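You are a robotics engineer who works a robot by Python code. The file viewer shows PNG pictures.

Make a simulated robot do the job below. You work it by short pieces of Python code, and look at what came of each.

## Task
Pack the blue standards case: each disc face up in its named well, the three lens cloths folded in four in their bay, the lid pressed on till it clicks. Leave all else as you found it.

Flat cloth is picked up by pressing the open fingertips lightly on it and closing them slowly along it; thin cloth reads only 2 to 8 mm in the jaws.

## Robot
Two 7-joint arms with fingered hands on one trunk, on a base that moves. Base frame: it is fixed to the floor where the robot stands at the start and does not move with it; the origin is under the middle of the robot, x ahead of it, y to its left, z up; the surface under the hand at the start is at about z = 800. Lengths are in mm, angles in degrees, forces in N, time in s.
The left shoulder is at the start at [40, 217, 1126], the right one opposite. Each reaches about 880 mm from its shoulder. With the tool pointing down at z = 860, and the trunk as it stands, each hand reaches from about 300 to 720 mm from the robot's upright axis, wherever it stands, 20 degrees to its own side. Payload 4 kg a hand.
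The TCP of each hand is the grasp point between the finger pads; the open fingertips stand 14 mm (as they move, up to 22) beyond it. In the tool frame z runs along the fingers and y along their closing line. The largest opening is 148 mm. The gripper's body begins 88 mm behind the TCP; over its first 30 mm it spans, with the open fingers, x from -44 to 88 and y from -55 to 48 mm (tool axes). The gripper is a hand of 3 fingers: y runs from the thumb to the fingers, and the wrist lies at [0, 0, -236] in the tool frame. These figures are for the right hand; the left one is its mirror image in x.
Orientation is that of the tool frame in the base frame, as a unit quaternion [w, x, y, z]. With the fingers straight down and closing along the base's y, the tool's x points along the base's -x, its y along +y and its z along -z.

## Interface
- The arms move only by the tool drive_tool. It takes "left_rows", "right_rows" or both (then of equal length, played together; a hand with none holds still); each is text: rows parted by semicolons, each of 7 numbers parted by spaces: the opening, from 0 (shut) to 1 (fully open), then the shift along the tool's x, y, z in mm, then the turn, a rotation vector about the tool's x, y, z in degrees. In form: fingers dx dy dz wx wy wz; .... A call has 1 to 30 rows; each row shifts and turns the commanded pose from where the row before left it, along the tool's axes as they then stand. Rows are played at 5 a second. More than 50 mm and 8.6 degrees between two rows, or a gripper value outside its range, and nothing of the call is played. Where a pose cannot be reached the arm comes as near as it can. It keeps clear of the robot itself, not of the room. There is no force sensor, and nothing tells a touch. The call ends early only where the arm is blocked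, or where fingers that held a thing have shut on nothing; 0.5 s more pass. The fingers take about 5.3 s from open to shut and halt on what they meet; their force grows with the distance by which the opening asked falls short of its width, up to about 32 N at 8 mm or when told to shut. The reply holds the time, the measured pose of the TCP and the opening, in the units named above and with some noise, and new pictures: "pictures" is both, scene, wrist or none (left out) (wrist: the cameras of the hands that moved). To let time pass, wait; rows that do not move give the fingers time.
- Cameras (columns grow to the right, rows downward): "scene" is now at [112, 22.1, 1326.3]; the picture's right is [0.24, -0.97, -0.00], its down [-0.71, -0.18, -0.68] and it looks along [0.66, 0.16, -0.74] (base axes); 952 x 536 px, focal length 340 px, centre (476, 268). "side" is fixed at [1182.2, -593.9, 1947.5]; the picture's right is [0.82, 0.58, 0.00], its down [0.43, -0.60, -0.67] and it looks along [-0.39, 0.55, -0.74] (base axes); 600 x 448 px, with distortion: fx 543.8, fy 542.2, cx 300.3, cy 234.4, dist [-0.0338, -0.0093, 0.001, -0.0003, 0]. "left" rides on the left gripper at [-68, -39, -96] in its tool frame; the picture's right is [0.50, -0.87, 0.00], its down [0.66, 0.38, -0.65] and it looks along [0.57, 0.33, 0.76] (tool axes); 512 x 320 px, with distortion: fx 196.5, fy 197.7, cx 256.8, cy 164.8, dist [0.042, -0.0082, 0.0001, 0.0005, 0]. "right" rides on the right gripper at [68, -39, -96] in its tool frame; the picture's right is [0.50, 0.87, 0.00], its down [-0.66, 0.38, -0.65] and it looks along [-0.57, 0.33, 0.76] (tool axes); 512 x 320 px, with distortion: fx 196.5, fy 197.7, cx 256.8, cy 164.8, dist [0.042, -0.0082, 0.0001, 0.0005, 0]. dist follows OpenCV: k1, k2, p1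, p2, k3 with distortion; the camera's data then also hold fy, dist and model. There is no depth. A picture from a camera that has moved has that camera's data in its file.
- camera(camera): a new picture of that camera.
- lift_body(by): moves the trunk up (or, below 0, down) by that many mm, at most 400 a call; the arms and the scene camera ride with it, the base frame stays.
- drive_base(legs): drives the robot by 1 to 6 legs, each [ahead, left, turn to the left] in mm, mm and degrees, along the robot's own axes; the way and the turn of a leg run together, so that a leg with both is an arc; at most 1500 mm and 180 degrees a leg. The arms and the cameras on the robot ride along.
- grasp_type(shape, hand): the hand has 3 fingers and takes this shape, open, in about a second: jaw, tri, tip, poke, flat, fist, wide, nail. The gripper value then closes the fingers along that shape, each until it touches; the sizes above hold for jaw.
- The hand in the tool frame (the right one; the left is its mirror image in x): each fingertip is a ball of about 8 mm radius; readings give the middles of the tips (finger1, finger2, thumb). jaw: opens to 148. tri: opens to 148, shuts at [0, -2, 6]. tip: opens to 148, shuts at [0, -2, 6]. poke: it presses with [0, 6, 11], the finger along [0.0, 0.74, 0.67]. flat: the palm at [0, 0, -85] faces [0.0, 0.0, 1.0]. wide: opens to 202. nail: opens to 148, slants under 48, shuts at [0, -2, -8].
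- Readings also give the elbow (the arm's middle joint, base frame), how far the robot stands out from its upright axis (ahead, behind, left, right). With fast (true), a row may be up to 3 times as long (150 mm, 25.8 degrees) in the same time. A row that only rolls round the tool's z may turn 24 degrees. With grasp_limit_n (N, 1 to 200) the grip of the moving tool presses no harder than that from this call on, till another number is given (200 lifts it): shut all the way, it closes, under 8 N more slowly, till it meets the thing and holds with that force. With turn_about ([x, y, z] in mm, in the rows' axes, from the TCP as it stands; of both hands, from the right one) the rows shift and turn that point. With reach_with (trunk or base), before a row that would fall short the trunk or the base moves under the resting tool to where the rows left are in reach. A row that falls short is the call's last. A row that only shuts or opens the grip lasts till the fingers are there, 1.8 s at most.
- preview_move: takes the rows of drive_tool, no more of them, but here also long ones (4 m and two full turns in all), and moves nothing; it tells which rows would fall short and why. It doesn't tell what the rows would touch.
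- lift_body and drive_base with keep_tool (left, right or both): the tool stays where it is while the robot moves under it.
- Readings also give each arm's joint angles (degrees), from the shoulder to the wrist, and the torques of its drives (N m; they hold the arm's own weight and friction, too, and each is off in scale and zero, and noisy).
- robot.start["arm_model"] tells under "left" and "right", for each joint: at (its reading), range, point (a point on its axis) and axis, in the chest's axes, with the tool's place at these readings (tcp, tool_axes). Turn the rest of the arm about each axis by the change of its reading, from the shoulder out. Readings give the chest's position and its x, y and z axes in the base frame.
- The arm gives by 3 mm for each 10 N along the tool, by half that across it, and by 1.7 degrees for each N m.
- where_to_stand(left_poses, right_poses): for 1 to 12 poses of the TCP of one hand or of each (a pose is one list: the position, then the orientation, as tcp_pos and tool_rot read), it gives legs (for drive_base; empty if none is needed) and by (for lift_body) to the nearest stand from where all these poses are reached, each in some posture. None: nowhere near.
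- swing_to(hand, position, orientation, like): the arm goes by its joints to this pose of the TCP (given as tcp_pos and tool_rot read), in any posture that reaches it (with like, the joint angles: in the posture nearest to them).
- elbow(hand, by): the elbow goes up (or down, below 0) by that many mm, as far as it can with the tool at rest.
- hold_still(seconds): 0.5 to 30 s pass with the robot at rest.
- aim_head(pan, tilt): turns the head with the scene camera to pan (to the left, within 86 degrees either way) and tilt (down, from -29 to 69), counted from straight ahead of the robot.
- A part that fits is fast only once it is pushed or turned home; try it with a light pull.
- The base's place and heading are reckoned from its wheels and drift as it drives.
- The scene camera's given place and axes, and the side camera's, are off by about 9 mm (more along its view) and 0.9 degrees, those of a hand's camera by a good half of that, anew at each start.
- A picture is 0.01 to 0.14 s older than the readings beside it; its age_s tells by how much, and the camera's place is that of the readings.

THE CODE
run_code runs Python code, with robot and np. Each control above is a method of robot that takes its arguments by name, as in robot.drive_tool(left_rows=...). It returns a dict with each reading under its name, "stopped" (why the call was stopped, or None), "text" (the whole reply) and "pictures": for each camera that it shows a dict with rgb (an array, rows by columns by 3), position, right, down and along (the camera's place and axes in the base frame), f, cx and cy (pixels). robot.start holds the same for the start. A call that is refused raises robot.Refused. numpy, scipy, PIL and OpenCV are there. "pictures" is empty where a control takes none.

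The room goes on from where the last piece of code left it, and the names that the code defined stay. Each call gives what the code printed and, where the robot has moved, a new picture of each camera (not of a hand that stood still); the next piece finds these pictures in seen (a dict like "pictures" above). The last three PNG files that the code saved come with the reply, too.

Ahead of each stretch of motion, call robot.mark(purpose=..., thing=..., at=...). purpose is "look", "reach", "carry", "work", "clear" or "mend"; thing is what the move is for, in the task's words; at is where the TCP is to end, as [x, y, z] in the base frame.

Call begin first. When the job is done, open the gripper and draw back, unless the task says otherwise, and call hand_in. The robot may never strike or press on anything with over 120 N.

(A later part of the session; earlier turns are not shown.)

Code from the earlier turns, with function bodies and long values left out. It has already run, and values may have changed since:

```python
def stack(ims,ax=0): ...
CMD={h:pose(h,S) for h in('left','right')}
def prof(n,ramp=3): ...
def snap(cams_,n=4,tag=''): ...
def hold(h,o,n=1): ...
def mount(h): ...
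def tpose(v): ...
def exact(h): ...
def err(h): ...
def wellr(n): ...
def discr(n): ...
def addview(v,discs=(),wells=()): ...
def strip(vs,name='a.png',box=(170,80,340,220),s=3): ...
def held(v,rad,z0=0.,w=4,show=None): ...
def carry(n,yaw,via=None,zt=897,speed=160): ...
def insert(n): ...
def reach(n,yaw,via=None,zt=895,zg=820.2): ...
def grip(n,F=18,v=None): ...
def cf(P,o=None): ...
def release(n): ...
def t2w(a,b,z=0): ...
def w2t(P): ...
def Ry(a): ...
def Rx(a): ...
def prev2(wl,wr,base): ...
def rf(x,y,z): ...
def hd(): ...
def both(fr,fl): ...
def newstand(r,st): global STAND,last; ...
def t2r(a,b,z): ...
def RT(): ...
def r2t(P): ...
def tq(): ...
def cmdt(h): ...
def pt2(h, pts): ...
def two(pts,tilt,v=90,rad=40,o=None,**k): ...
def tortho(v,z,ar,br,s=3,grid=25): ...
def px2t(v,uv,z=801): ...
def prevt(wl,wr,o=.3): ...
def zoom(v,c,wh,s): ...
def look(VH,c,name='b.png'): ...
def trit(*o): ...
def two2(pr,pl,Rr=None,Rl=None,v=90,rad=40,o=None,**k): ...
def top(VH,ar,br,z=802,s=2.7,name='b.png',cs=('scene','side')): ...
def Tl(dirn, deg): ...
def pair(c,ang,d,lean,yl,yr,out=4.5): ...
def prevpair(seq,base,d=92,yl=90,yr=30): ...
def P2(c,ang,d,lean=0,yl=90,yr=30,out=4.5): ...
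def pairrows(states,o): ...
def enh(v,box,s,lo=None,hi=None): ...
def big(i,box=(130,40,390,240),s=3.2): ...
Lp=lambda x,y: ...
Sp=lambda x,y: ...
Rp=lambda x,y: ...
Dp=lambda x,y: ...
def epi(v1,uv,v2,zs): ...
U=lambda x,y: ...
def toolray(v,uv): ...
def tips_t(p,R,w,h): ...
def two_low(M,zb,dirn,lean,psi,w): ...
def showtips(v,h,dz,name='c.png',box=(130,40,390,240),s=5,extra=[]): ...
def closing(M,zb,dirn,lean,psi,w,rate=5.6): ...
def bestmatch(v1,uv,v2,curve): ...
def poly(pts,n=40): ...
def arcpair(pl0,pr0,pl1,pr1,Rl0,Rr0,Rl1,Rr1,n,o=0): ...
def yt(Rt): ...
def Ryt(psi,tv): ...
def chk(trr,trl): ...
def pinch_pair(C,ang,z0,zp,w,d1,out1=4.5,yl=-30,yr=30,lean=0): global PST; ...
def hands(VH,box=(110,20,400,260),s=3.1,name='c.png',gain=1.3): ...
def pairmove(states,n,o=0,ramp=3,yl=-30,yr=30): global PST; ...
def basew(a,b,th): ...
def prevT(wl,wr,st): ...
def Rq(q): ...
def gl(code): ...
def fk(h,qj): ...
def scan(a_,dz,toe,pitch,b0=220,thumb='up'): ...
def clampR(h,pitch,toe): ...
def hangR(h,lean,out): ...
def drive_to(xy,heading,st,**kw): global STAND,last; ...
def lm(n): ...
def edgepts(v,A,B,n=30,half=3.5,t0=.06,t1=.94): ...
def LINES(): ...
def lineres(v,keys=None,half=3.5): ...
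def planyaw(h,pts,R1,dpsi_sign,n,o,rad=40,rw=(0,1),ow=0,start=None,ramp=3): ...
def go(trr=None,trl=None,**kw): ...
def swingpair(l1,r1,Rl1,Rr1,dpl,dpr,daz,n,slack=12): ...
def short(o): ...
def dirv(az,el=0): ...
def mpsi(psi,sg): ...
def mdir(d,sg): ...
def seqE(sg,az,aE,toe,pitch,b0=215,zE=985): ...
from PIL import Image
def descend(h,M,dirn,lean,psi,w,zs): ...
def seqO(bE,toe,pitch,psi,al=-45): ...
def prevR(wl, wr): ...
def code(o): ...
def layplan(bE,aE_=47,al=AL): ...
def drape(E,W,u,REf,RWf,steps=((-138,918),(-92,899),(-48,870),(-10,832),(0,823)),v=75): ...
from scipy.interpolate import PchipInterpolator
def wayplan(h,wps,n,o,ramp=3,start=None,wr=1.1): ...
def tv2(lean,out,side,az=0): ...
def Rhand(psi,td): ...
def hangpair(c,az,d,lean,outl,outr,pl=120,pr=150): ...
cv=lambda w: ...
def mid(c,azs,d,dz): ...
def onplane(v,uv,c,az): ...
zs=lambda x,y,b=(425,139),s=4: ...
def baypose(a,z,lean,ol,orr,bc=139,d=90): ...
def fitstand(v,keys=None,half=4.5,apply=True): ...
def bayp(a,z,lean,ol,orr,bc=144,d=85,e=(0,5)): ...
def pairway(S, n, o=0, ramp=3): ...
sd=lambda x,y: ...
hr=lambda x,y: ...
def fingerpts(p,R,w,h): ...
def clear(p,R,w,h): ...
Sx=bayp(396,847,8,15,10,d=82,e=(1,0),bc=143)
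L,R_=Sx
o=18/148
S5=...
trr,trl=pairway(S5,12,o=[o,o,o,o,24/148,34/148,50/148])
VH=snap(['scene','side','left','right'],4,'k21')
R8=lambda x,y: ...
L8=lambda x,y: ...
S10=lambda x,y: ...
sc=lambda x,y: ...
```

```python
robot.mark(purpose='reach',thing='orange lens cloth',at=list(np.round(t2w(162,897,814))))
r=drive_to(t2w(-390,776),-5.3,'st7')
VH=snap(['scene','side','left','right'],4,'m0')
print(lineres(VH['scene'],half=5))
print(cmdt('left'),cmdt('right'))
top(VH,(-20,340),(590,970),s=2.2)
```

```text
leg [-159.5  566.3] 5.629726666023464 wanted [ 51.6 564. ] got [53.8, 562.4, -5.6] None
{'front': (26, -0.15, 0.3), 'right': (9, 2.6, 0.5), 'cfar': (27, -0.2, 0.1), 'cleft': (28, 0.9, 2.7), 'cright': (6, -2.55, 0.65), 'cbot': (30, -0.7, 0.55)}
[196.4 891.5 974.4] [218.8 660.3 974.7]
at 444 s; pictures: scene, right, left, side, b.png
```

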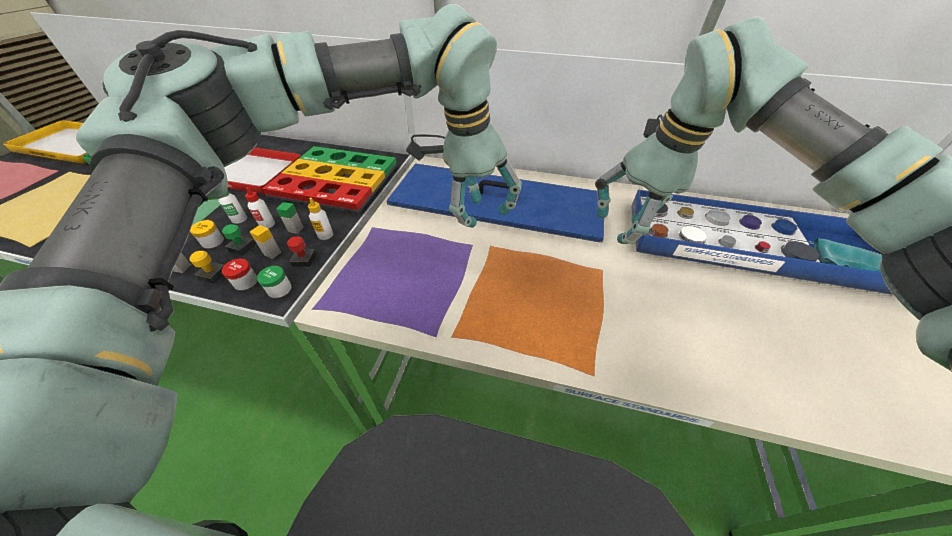

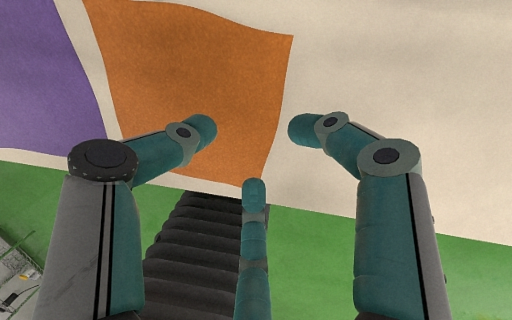

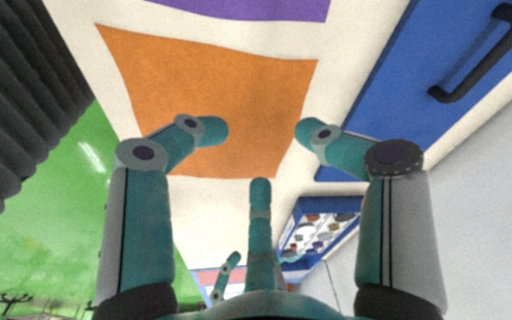

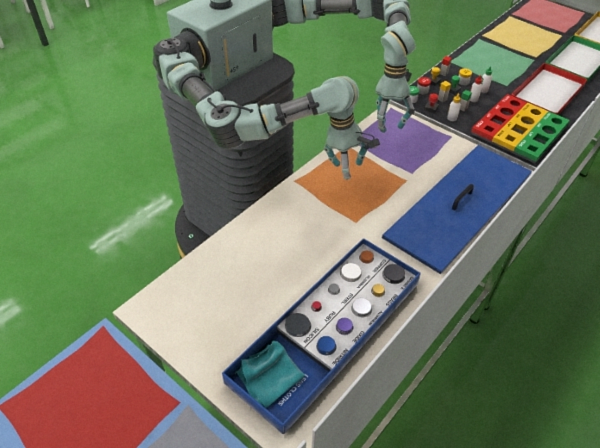

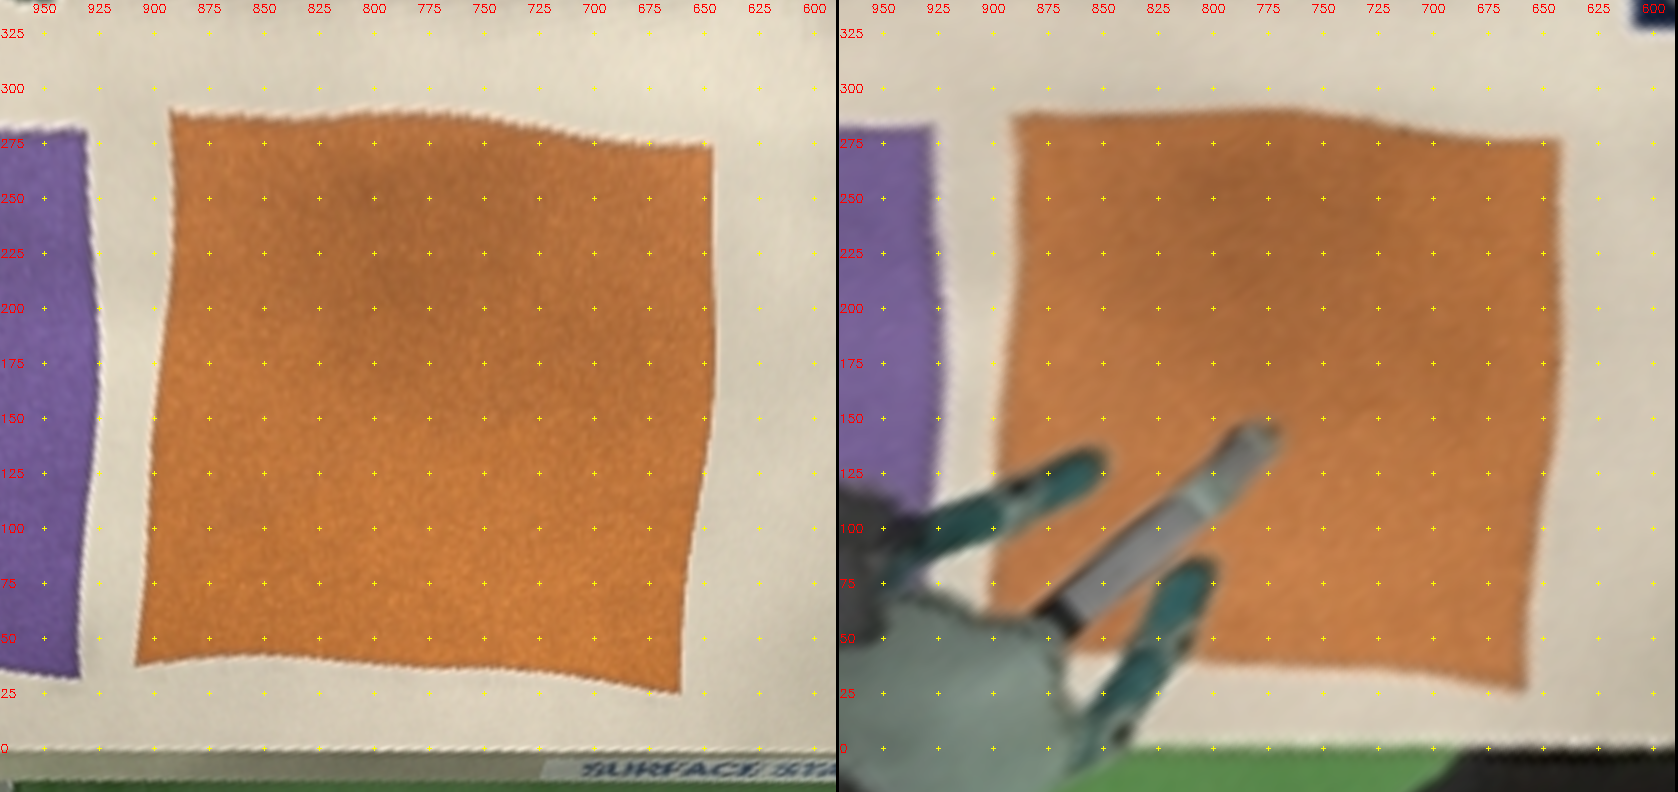

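```python
VM0=VH
top(VH,(-20,340),(590,970),s=2.2,cs=('left','right'),name='a.png')
def pinchposes(EL,ER,ins=19,le=5,lw=3):
    EL,ER=np.array(EL,float),np.array(ER,float); al=np.degrees(np.arctan2(*(ER-EL)[::-1])); u=dirv(al)[:2]
    return al,EL+ins*u,ER-ins*u,(al,le,30+al,50),(al+180,lw,210+al,50)
al_,ME,MW,aE,aW=pinchposes((164,898),(150,647)); print(al_,ME,MW)
pE,RE_=two_low(ME,806,*aE); pW,RW_=two_low(MW,806,*aW)
robot.mark(purpose='reach',thing='orange lens cloth',at=list(np.round(t2w(*two_low(ME,799,*aE)[0]))))
S=[((pE+[4,0,45],aE[2]+12,(aE[0],aE[1])),(pW+[4,0,45],aW[2]+2,(aW[0],aW[1]))),((pE,aE[2],(aE[0],aE[1])),(pW,aW[2],(aW[0],aW[1])))]
def pairway(S,n,o=0,ramp=3,y0=None):
    out={}; V={}
    for h,i in(('left',0),('right',1)):
        p0,R0=CMD[h]; ps0,t0=yt(RT().T@R0); ps0+=360*np.round(((y0[i] if y0 else S[0][i][1])-ps0)/360)
        V[h]=np.array([np.r_[r2t(p0),ps0,t0]]+[np.r_[s[i][0],s[i][1],s[i][2][1]*np.cos(np.radians(s[i][2][0])),s[i][2][1]*np.sin(np.radians(s[i][2][0]))] for s in S])
    s=np.r_[0,np.cumsum(np.maximum(*[np.linalg.norm(np.diff(V[h],axis=0),axis=1) for h in V]))]
    for h in V:
        f=PchipInterpolator(s,V[h]); out[h]=[]
        for i,t in enumerate(prof(n,ramp)):
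            x=f(min(t,1)*s[-1]); out[h].append((o[min(i,len(o)-1)] if hasattr(o,'__len__') else o,t2r(*x[:3]),RT()@Ryt(x[3],x[4:])))
    return out['right'],out['left']
trr,trl=pairway(S,16,o=50/148,y0=(120,150)); chk(trr,trl)
r=go(trr,trl,fast=True)
if r:
    print(err('left'),err('right'))
    VH=snap(['scene','left','right'],3,'m1')
    hands(VH); top(VH,(-20,340),(590,970),s=2.2,cs=('left','right'))
```

```text
-93.19247261293202 [162.9 879. ] [151.1 666. ]
right max step 16.2 max turn 4.9 16
left max step 16.2 max turn 21.7 16
dist [233. 234. 235. 237. 239. 240. 242. 243. 244. 245. 245. 245. 245. 245. 245. 245.]
right t 448.0 tcp [578.2 389.6 822.1] err [0.3 0.8 0.2] [-0.   0.1  0.3] w 48.2 tips [[28.9, 16.7, 5.8], [-28.3, 16.4, 6.5], [-0.3, -33.7, 6.3]] q [77, 25, -81, 88, -143, 118, -5]
left t 448.0 tcp [614.4 632.9 822.9] err [0.3 1.3 0.5] [-0.1 -0.1 -0.2] w 49.6 tips [[-29.3, 15.8, 5.7], [29.4, 15.8, 6.0], [0.5, -33.4, 5.9]] q [99, 20, -117, 85, -106, 84, -115]
["left joints allow a turn about the tool's z of: [50.0, -310.0]", "right joints allow a turn about the tool's z of: [190.0, -180.0]"]
[-1.6  1.5  0.4] [1.5 1.2 0.4]
at 448 s; pictures: scene, right, left, side, a.png, c.png, b.png
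```

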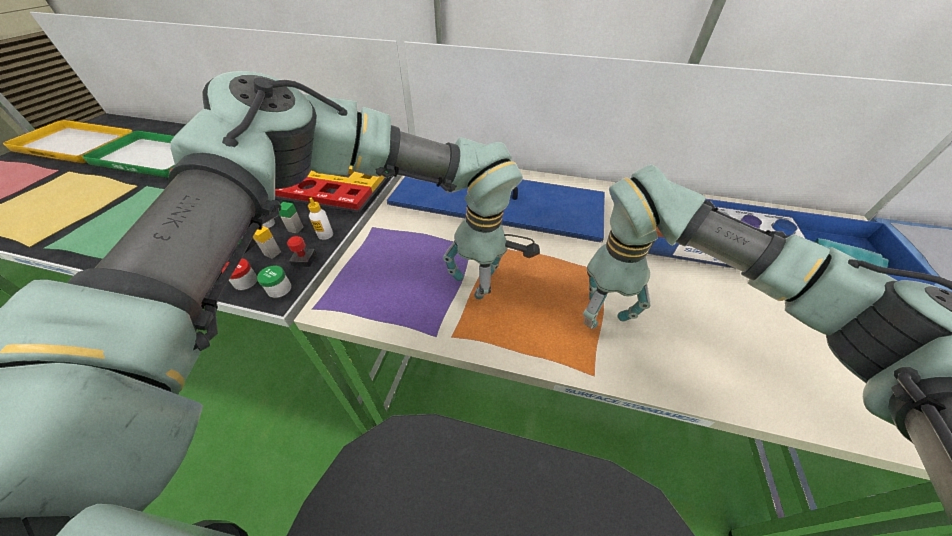

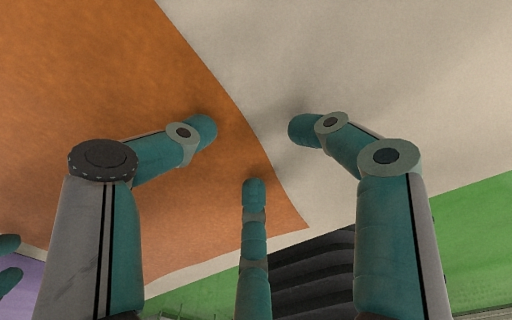

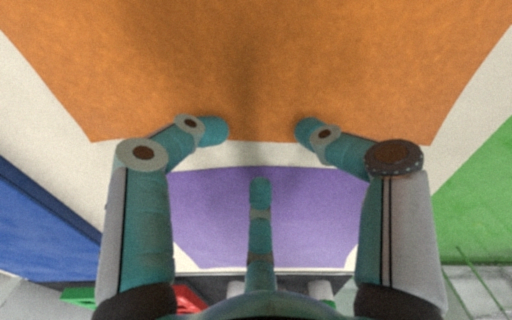

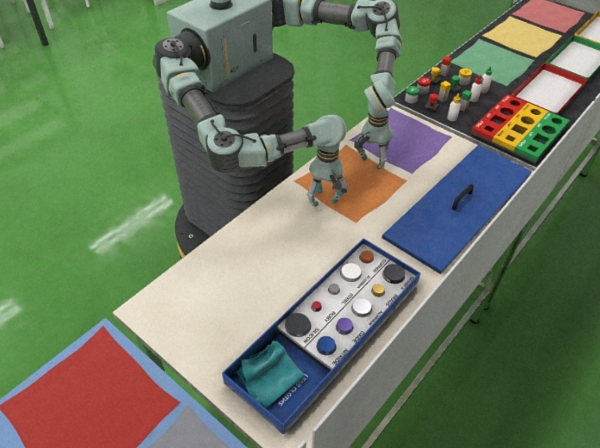

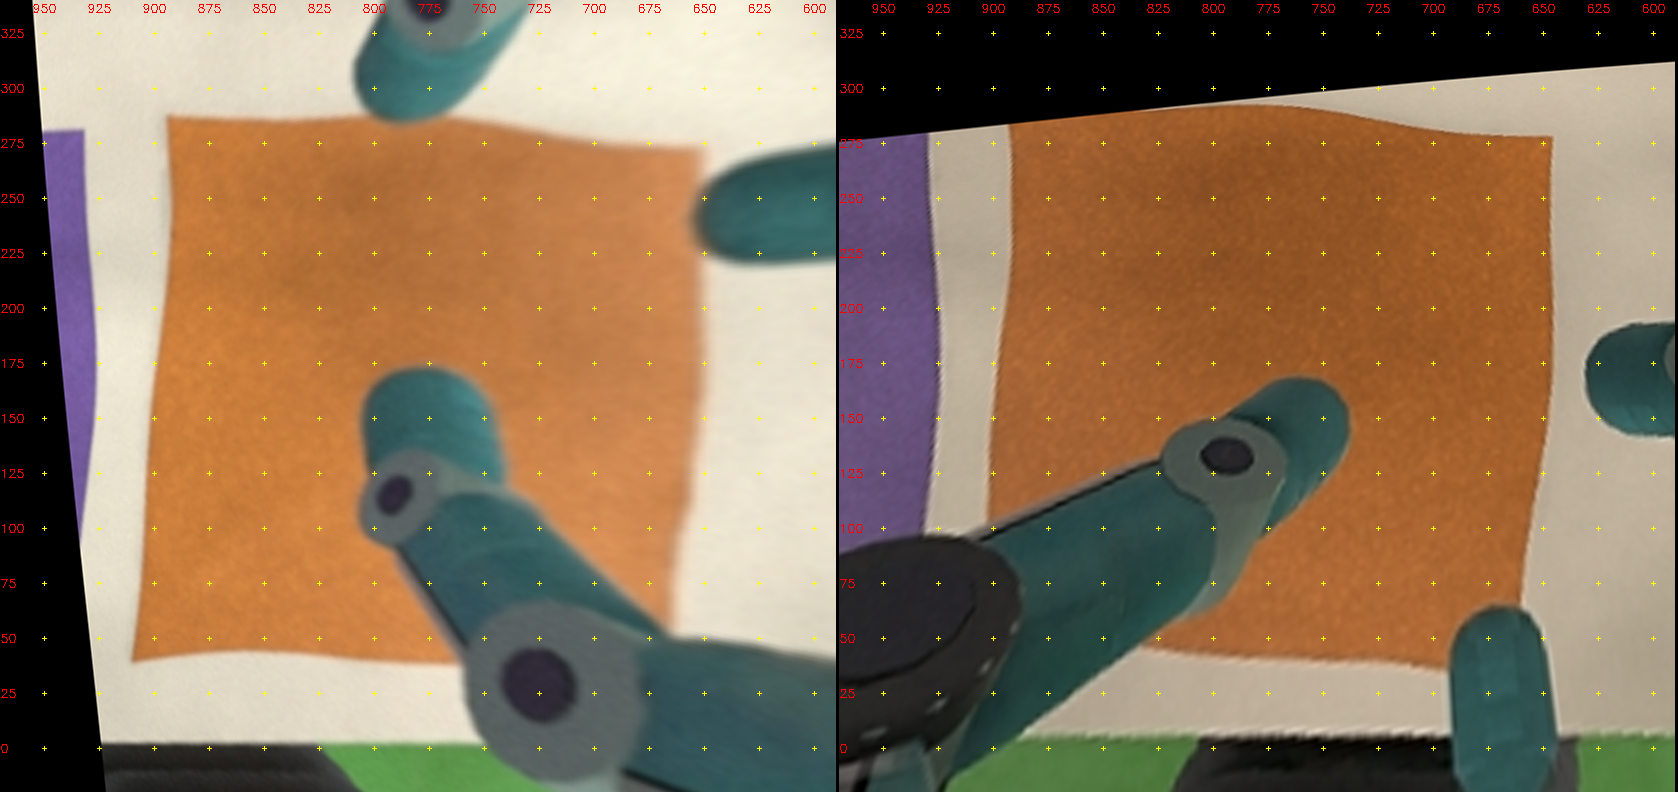

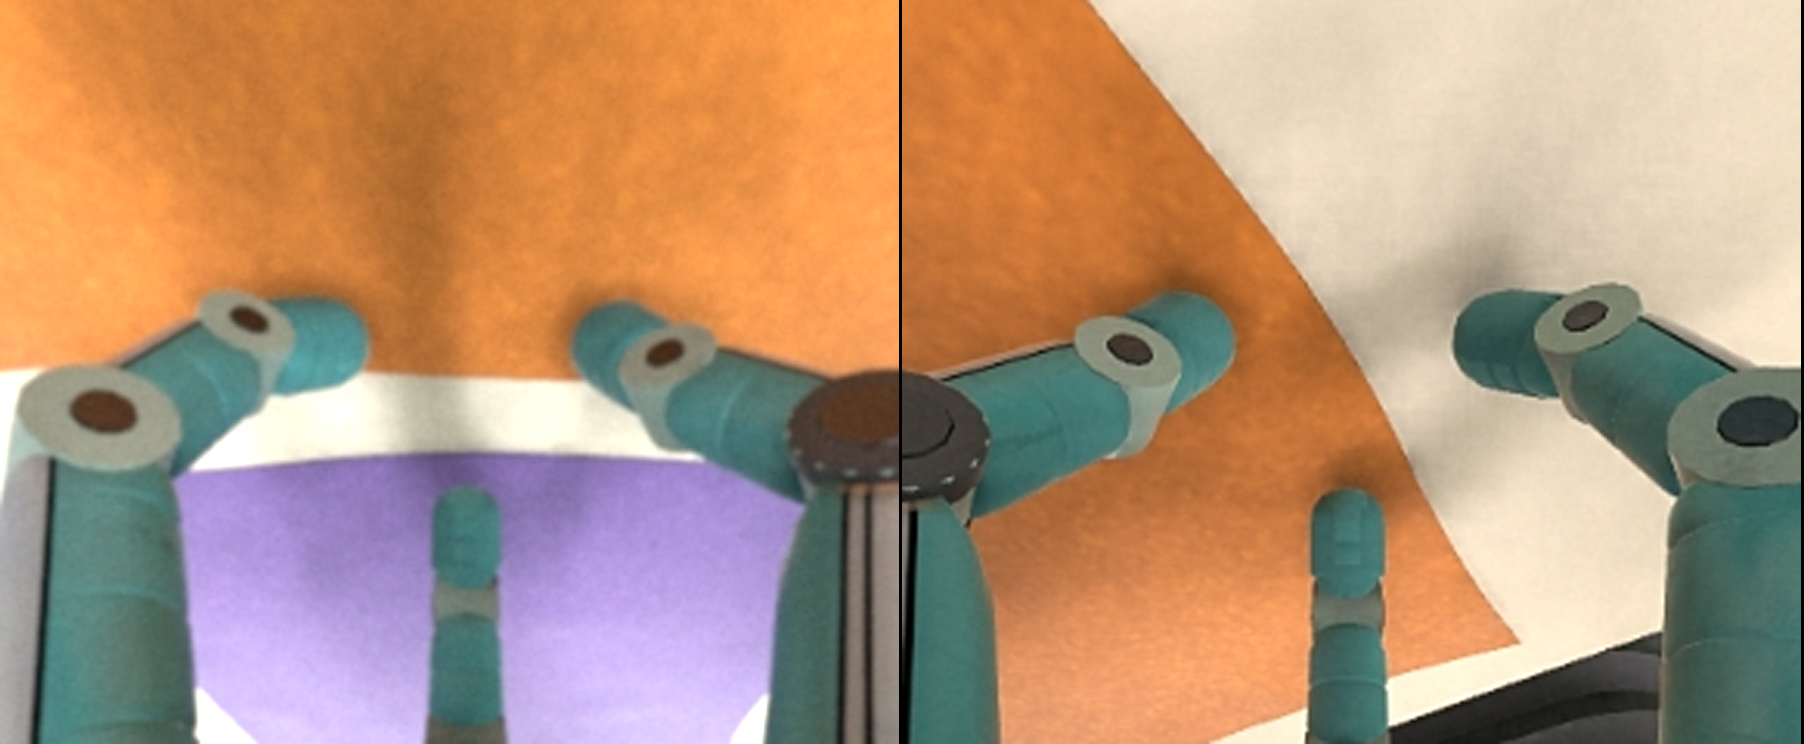

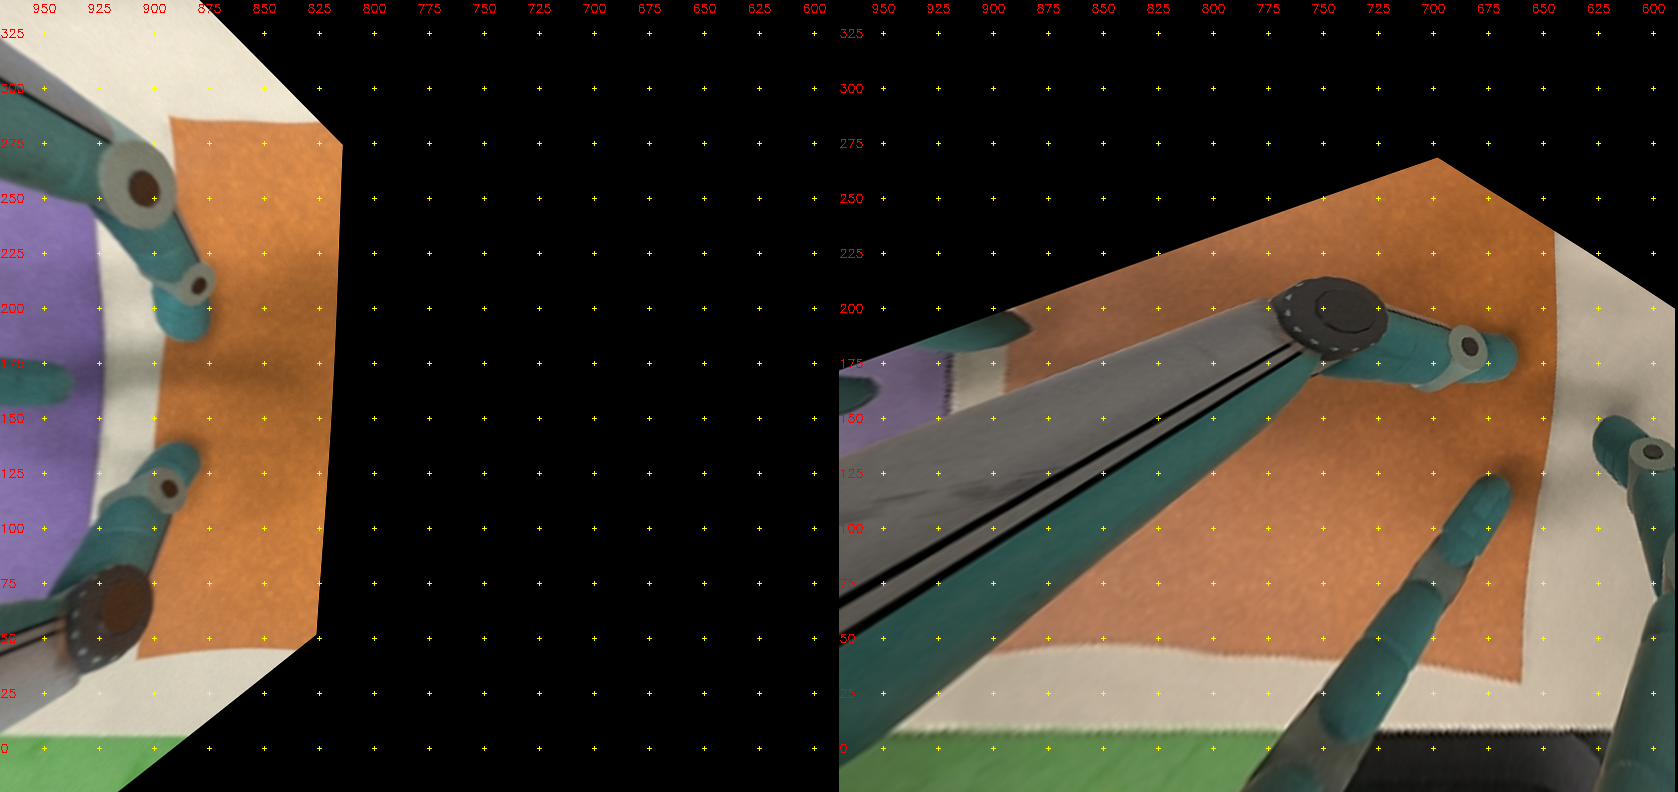

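```python
ME=ME+[1.5,-1]; MW=MW+[1,-1]
robot.mark(purpose='work',thing='orange lens cloth',at=list(np.round(t2w(*two_low(ME,799,*aE[:3],0)[0]))))
zE,zW=798.2,798.2
trl=descend('left',ME,*aE,[802,zE,zE])+closing(ME,zE,*aE)
trr=descend('right',MW,*aW,[802,zW,zW])+closing(MW,zW,*aW)
r=go(trr,trl,grasp_limit_n=13)
VH=snap(['scene','side','left','right'],3,'m2')
hands(VH); top(VH,(-20,340),(590,970),s=2.2)
```

```text
right t 454.2 tcp [580.2 400.4 816.8] err [-0.5  0.4  3.4] [-0.  -0.2  0.1] w 0.0 tips [[4.5, 4.7, 6.7], [-9.5, 5.2, 5.9], [-0.3, -3.6, 6.2]] q [77, 23, -81, 87, -143, 118, -4]
left t 454.2 tcp [614.2 620.2 817.1] err [0.6 2.1 3.6] [-0.1 -0.2 -0. ] w 0.0 tips [[-4.4, 2.6, 7.8], [5.0, 1.5, 7.5], [-0.4, -10.8, 6.1]] q [98, 18, -117, 83, -106, 84, -114]
["left joints allow a turn about the tool's z of: [50.0, -310.0]", "right joints allow a turn about the tool's z of: [190.0, -180.0]"]
at 454 s; pictures: scene, right, left, side, c.png, b.png
```

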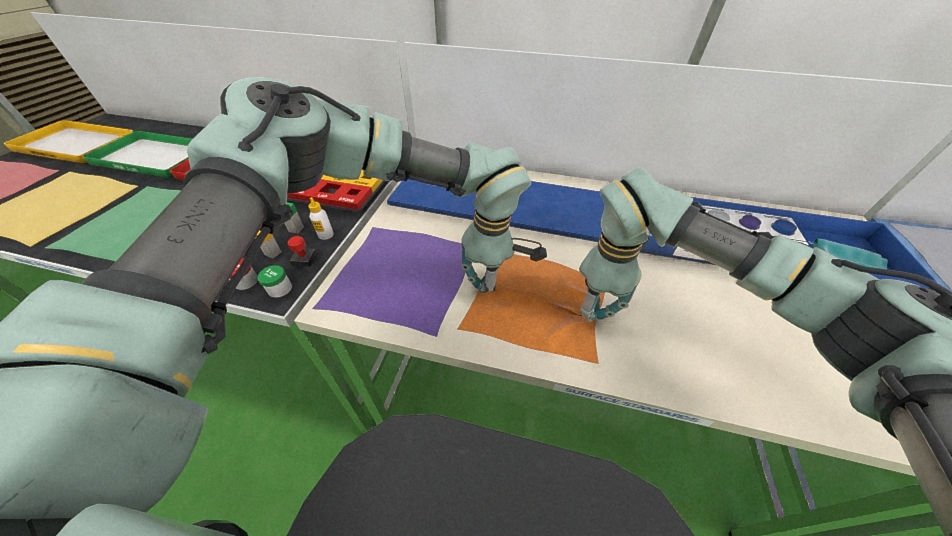

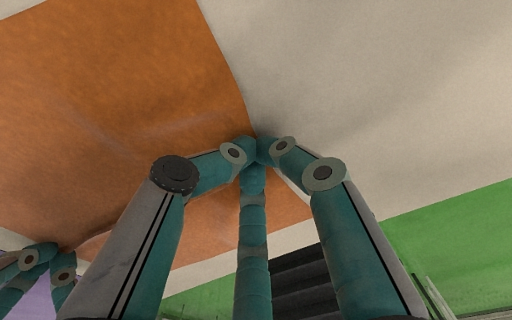

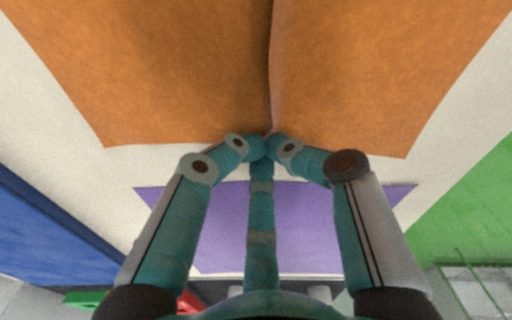

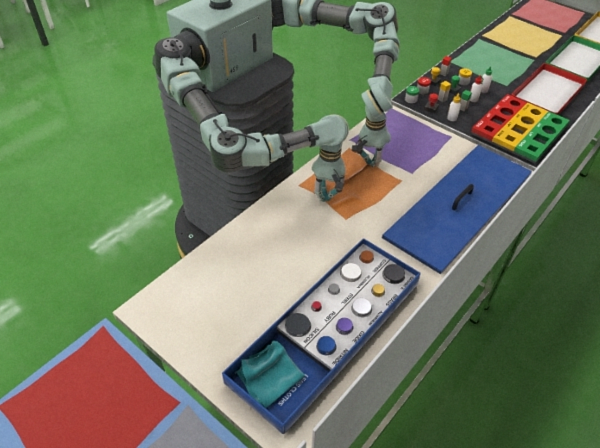

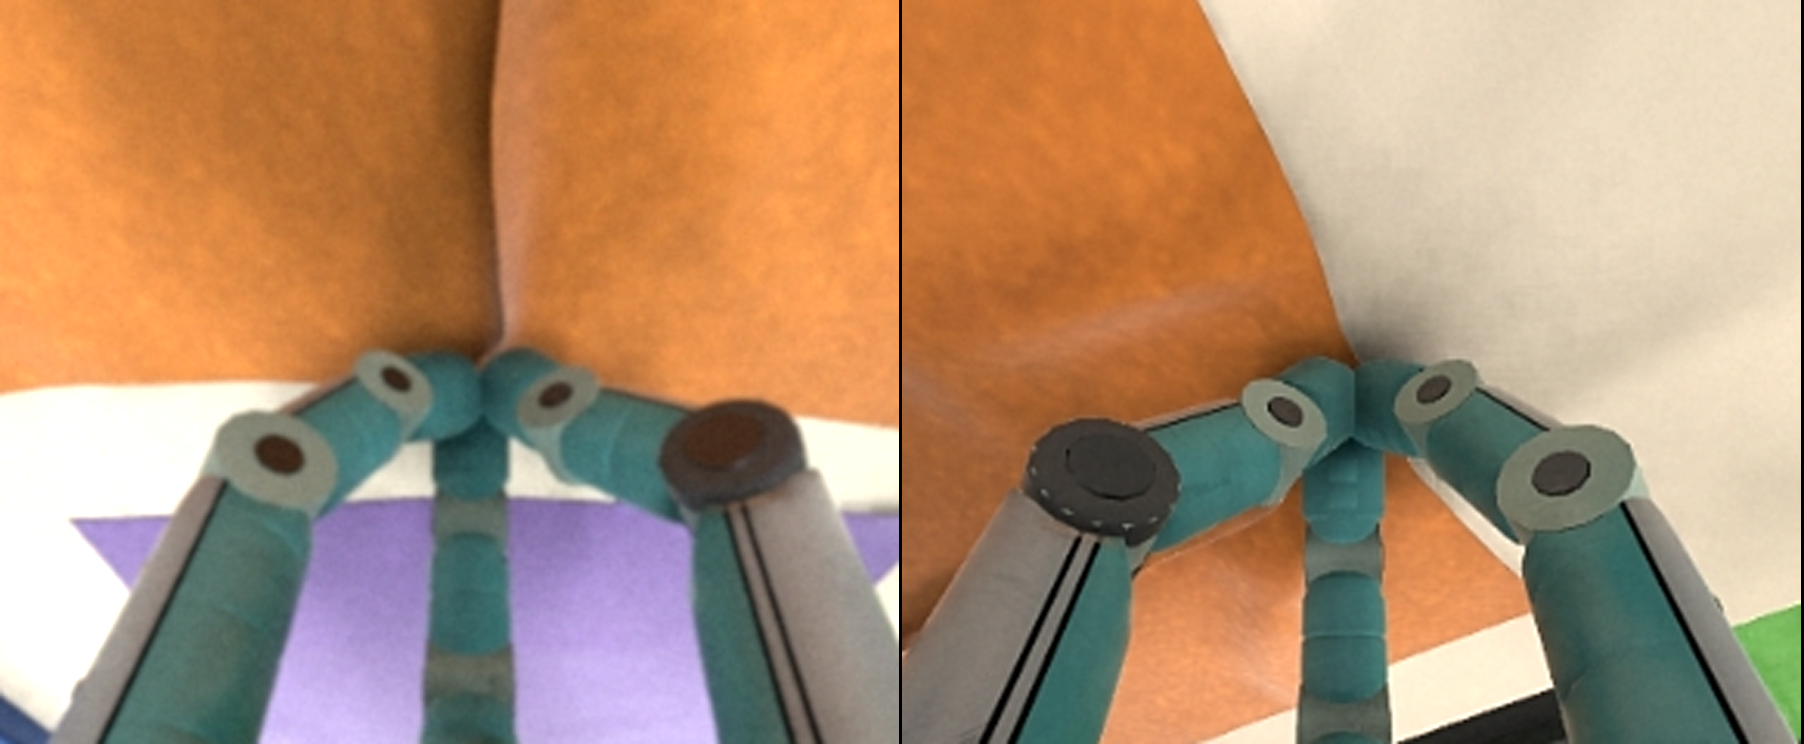

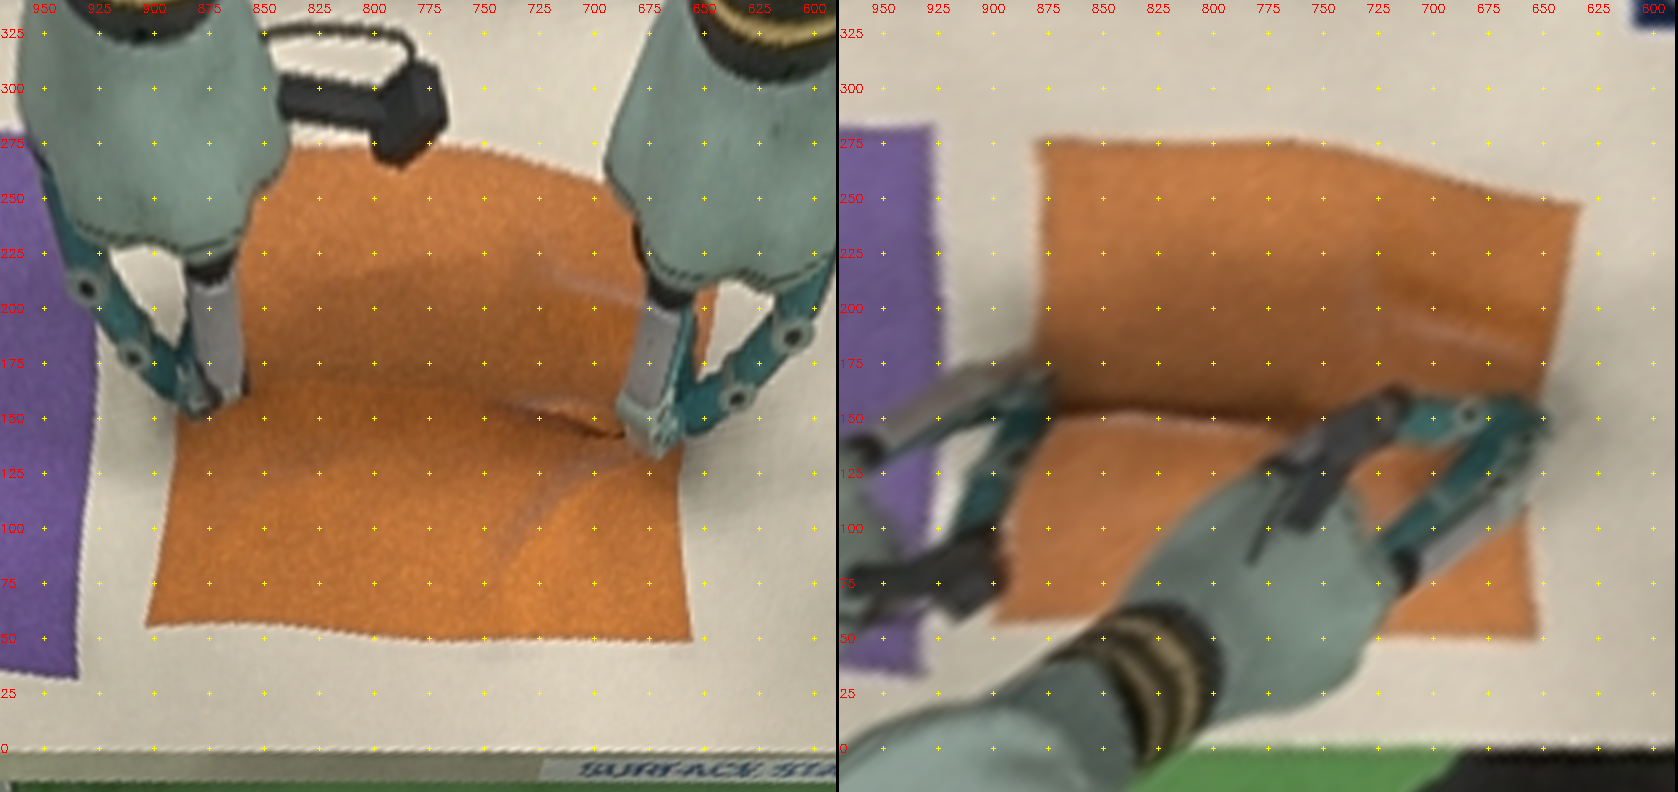

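```python
l0,r0=cmdt('left'),cmdt('right'); print(l0,r0,np.linalg.norm(l0-r0))
robot.mark(purpose='work',thing='orange lens cloth',at=list(np.round(t2w(*(l0+[0,0,125])))))
u_=(r0-l0)/np.linalg.norm(r0-l0)
trr,trl=two2([r0+[0,0,26]-2*u_],[l0+[0,0,26]+2*u_],v=45,o=0)
r=go(trr,trl)
VH=snap(['scene','side','left','right'],3,'m3')
hands(VH); look(VH,(155,775,820))
```

```text
[164.6 881.5 813.5] [151.9 661.3 813.4] 220.56075184833432
right t 455.6 tcp [580.4 402.6 839.8] err [-0.6  0.6  0.4] [-0.   0.1  0.1] w 0.0 tips [[4.5, 4.7, 6.7], [-9.5, 5.2, 5.9], [-0.3, -3.6, 6.2]] q [80, 23, -81, 88, -142, 120, -4]
left t 455.6 tcp [612.9 617.4 840. ] err [-0.4  1.3  0.5] [-0.1 -0.1 -0. ] w 0.0 tips [[-4.4, 2.6, 7.8], [5.0, 1.5, 7.5], [-0.4, -10.8, 6.1]] q [101, 18, -117, 85, -104, 86, -115]
["left joints allow a turn about the tool's z of: [50.0, -310.0]", "right joints allow a turn about the tool's z of: [190.0, -180.0]"]
scene box (411, 194) s 4
side box (275, 95) s 5
at 456 s; pictures: scene, right, left, side, c.png, b.png
```

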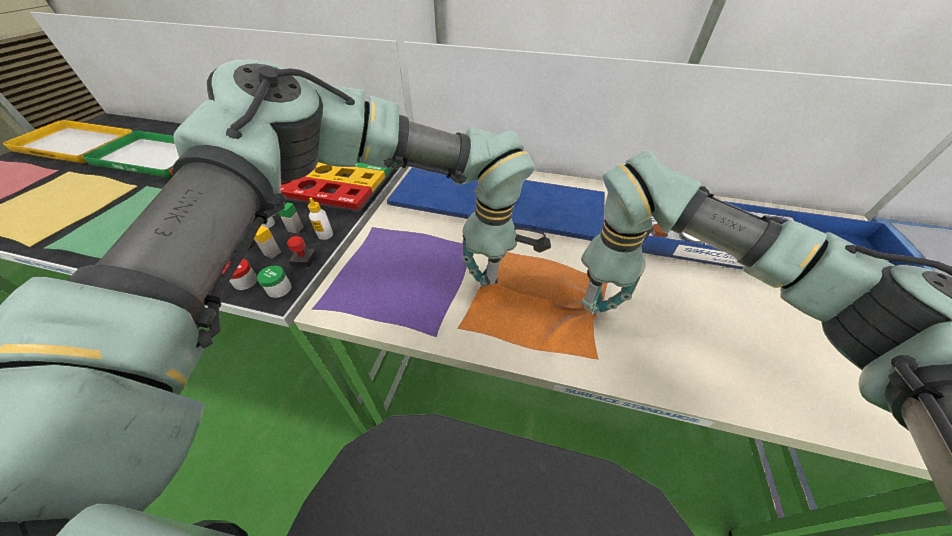

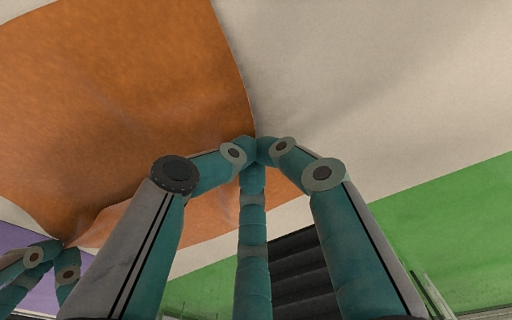

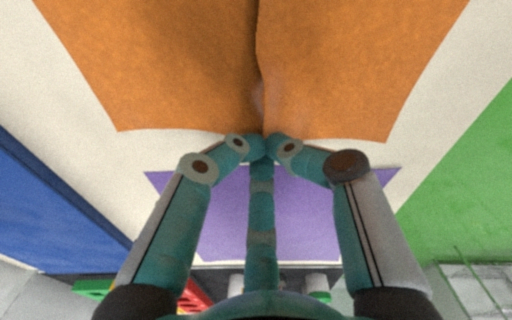

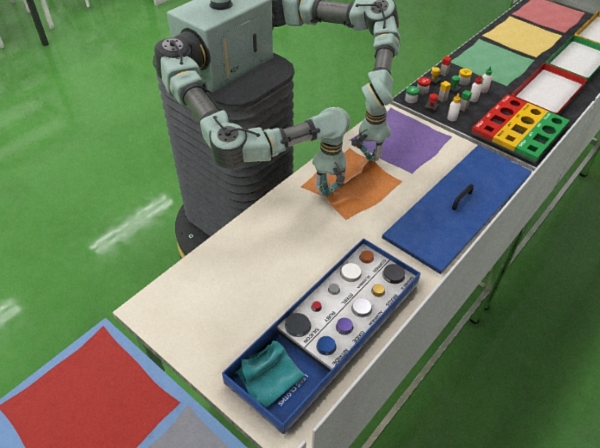

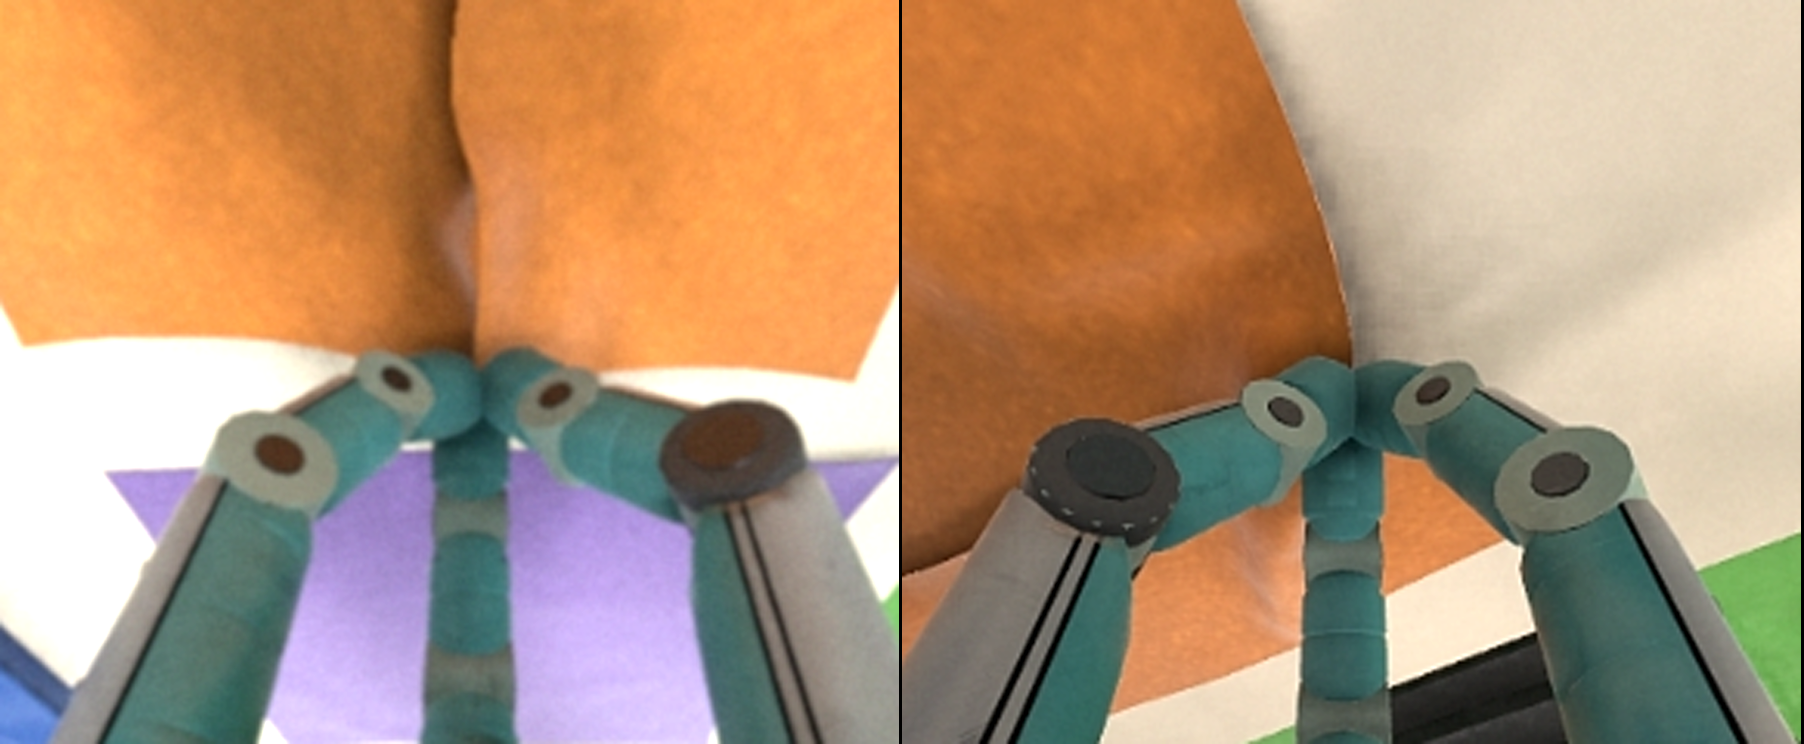

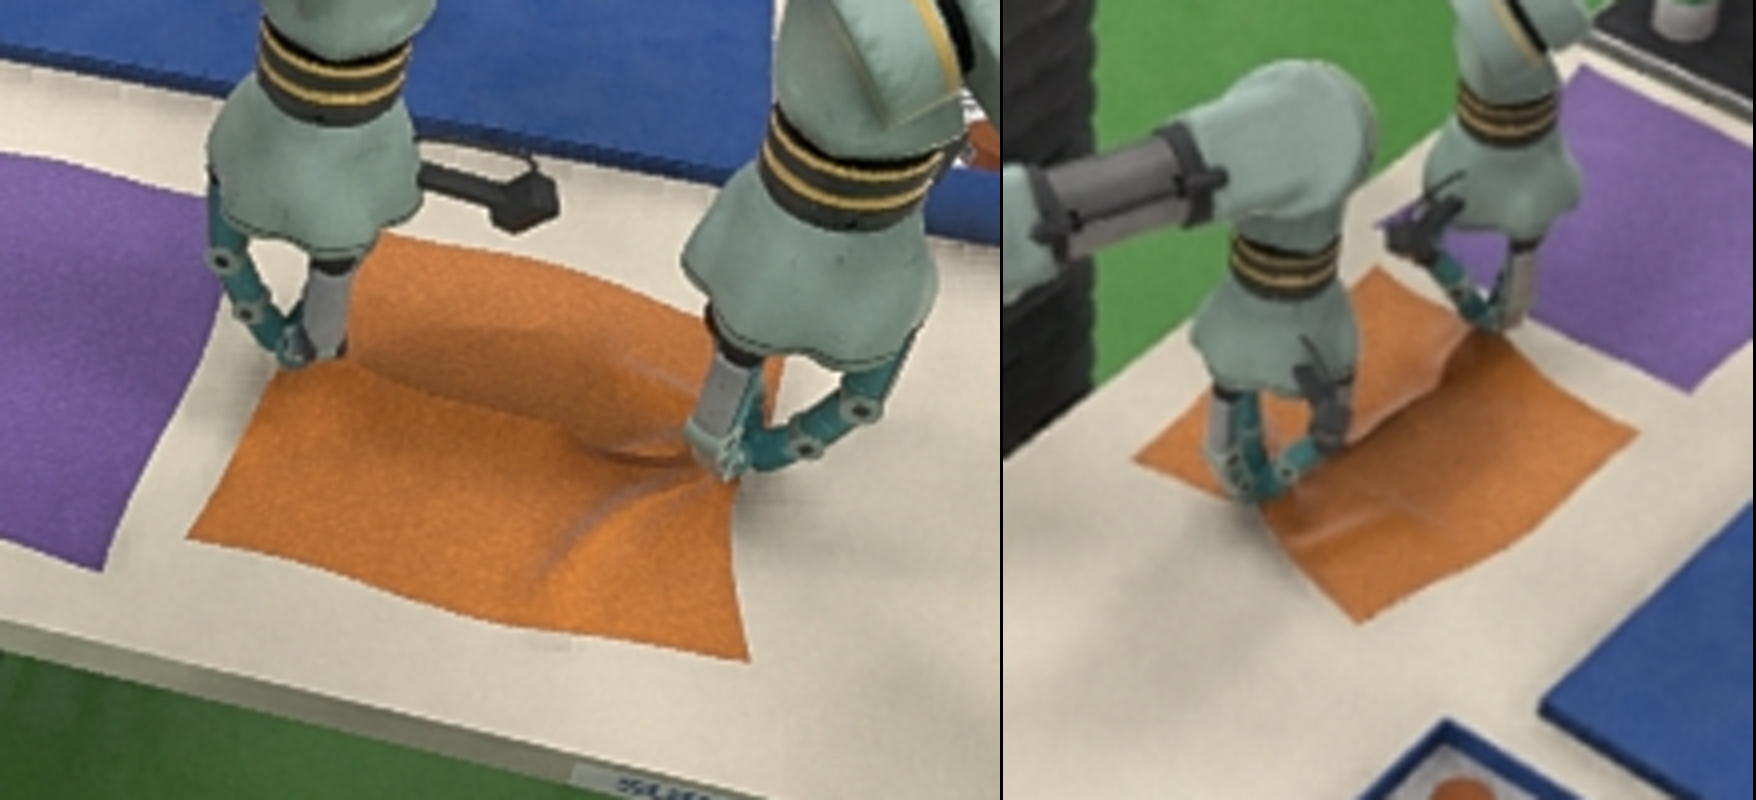

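```python
Image.fromarray(stack([enh(VH['right'],(10,190,130,290),7),enh(VH['scene'],(455,255,525,315),11)],1)).save('a.png')
top(VH,(-20,340),(590,970),s=2.2)
Image.fromarray(enh(VH['left'],(200,70,330,190),7)).save('c.png')
```

```text
at 456 s; pictures: a.png, b.png, c.png
```

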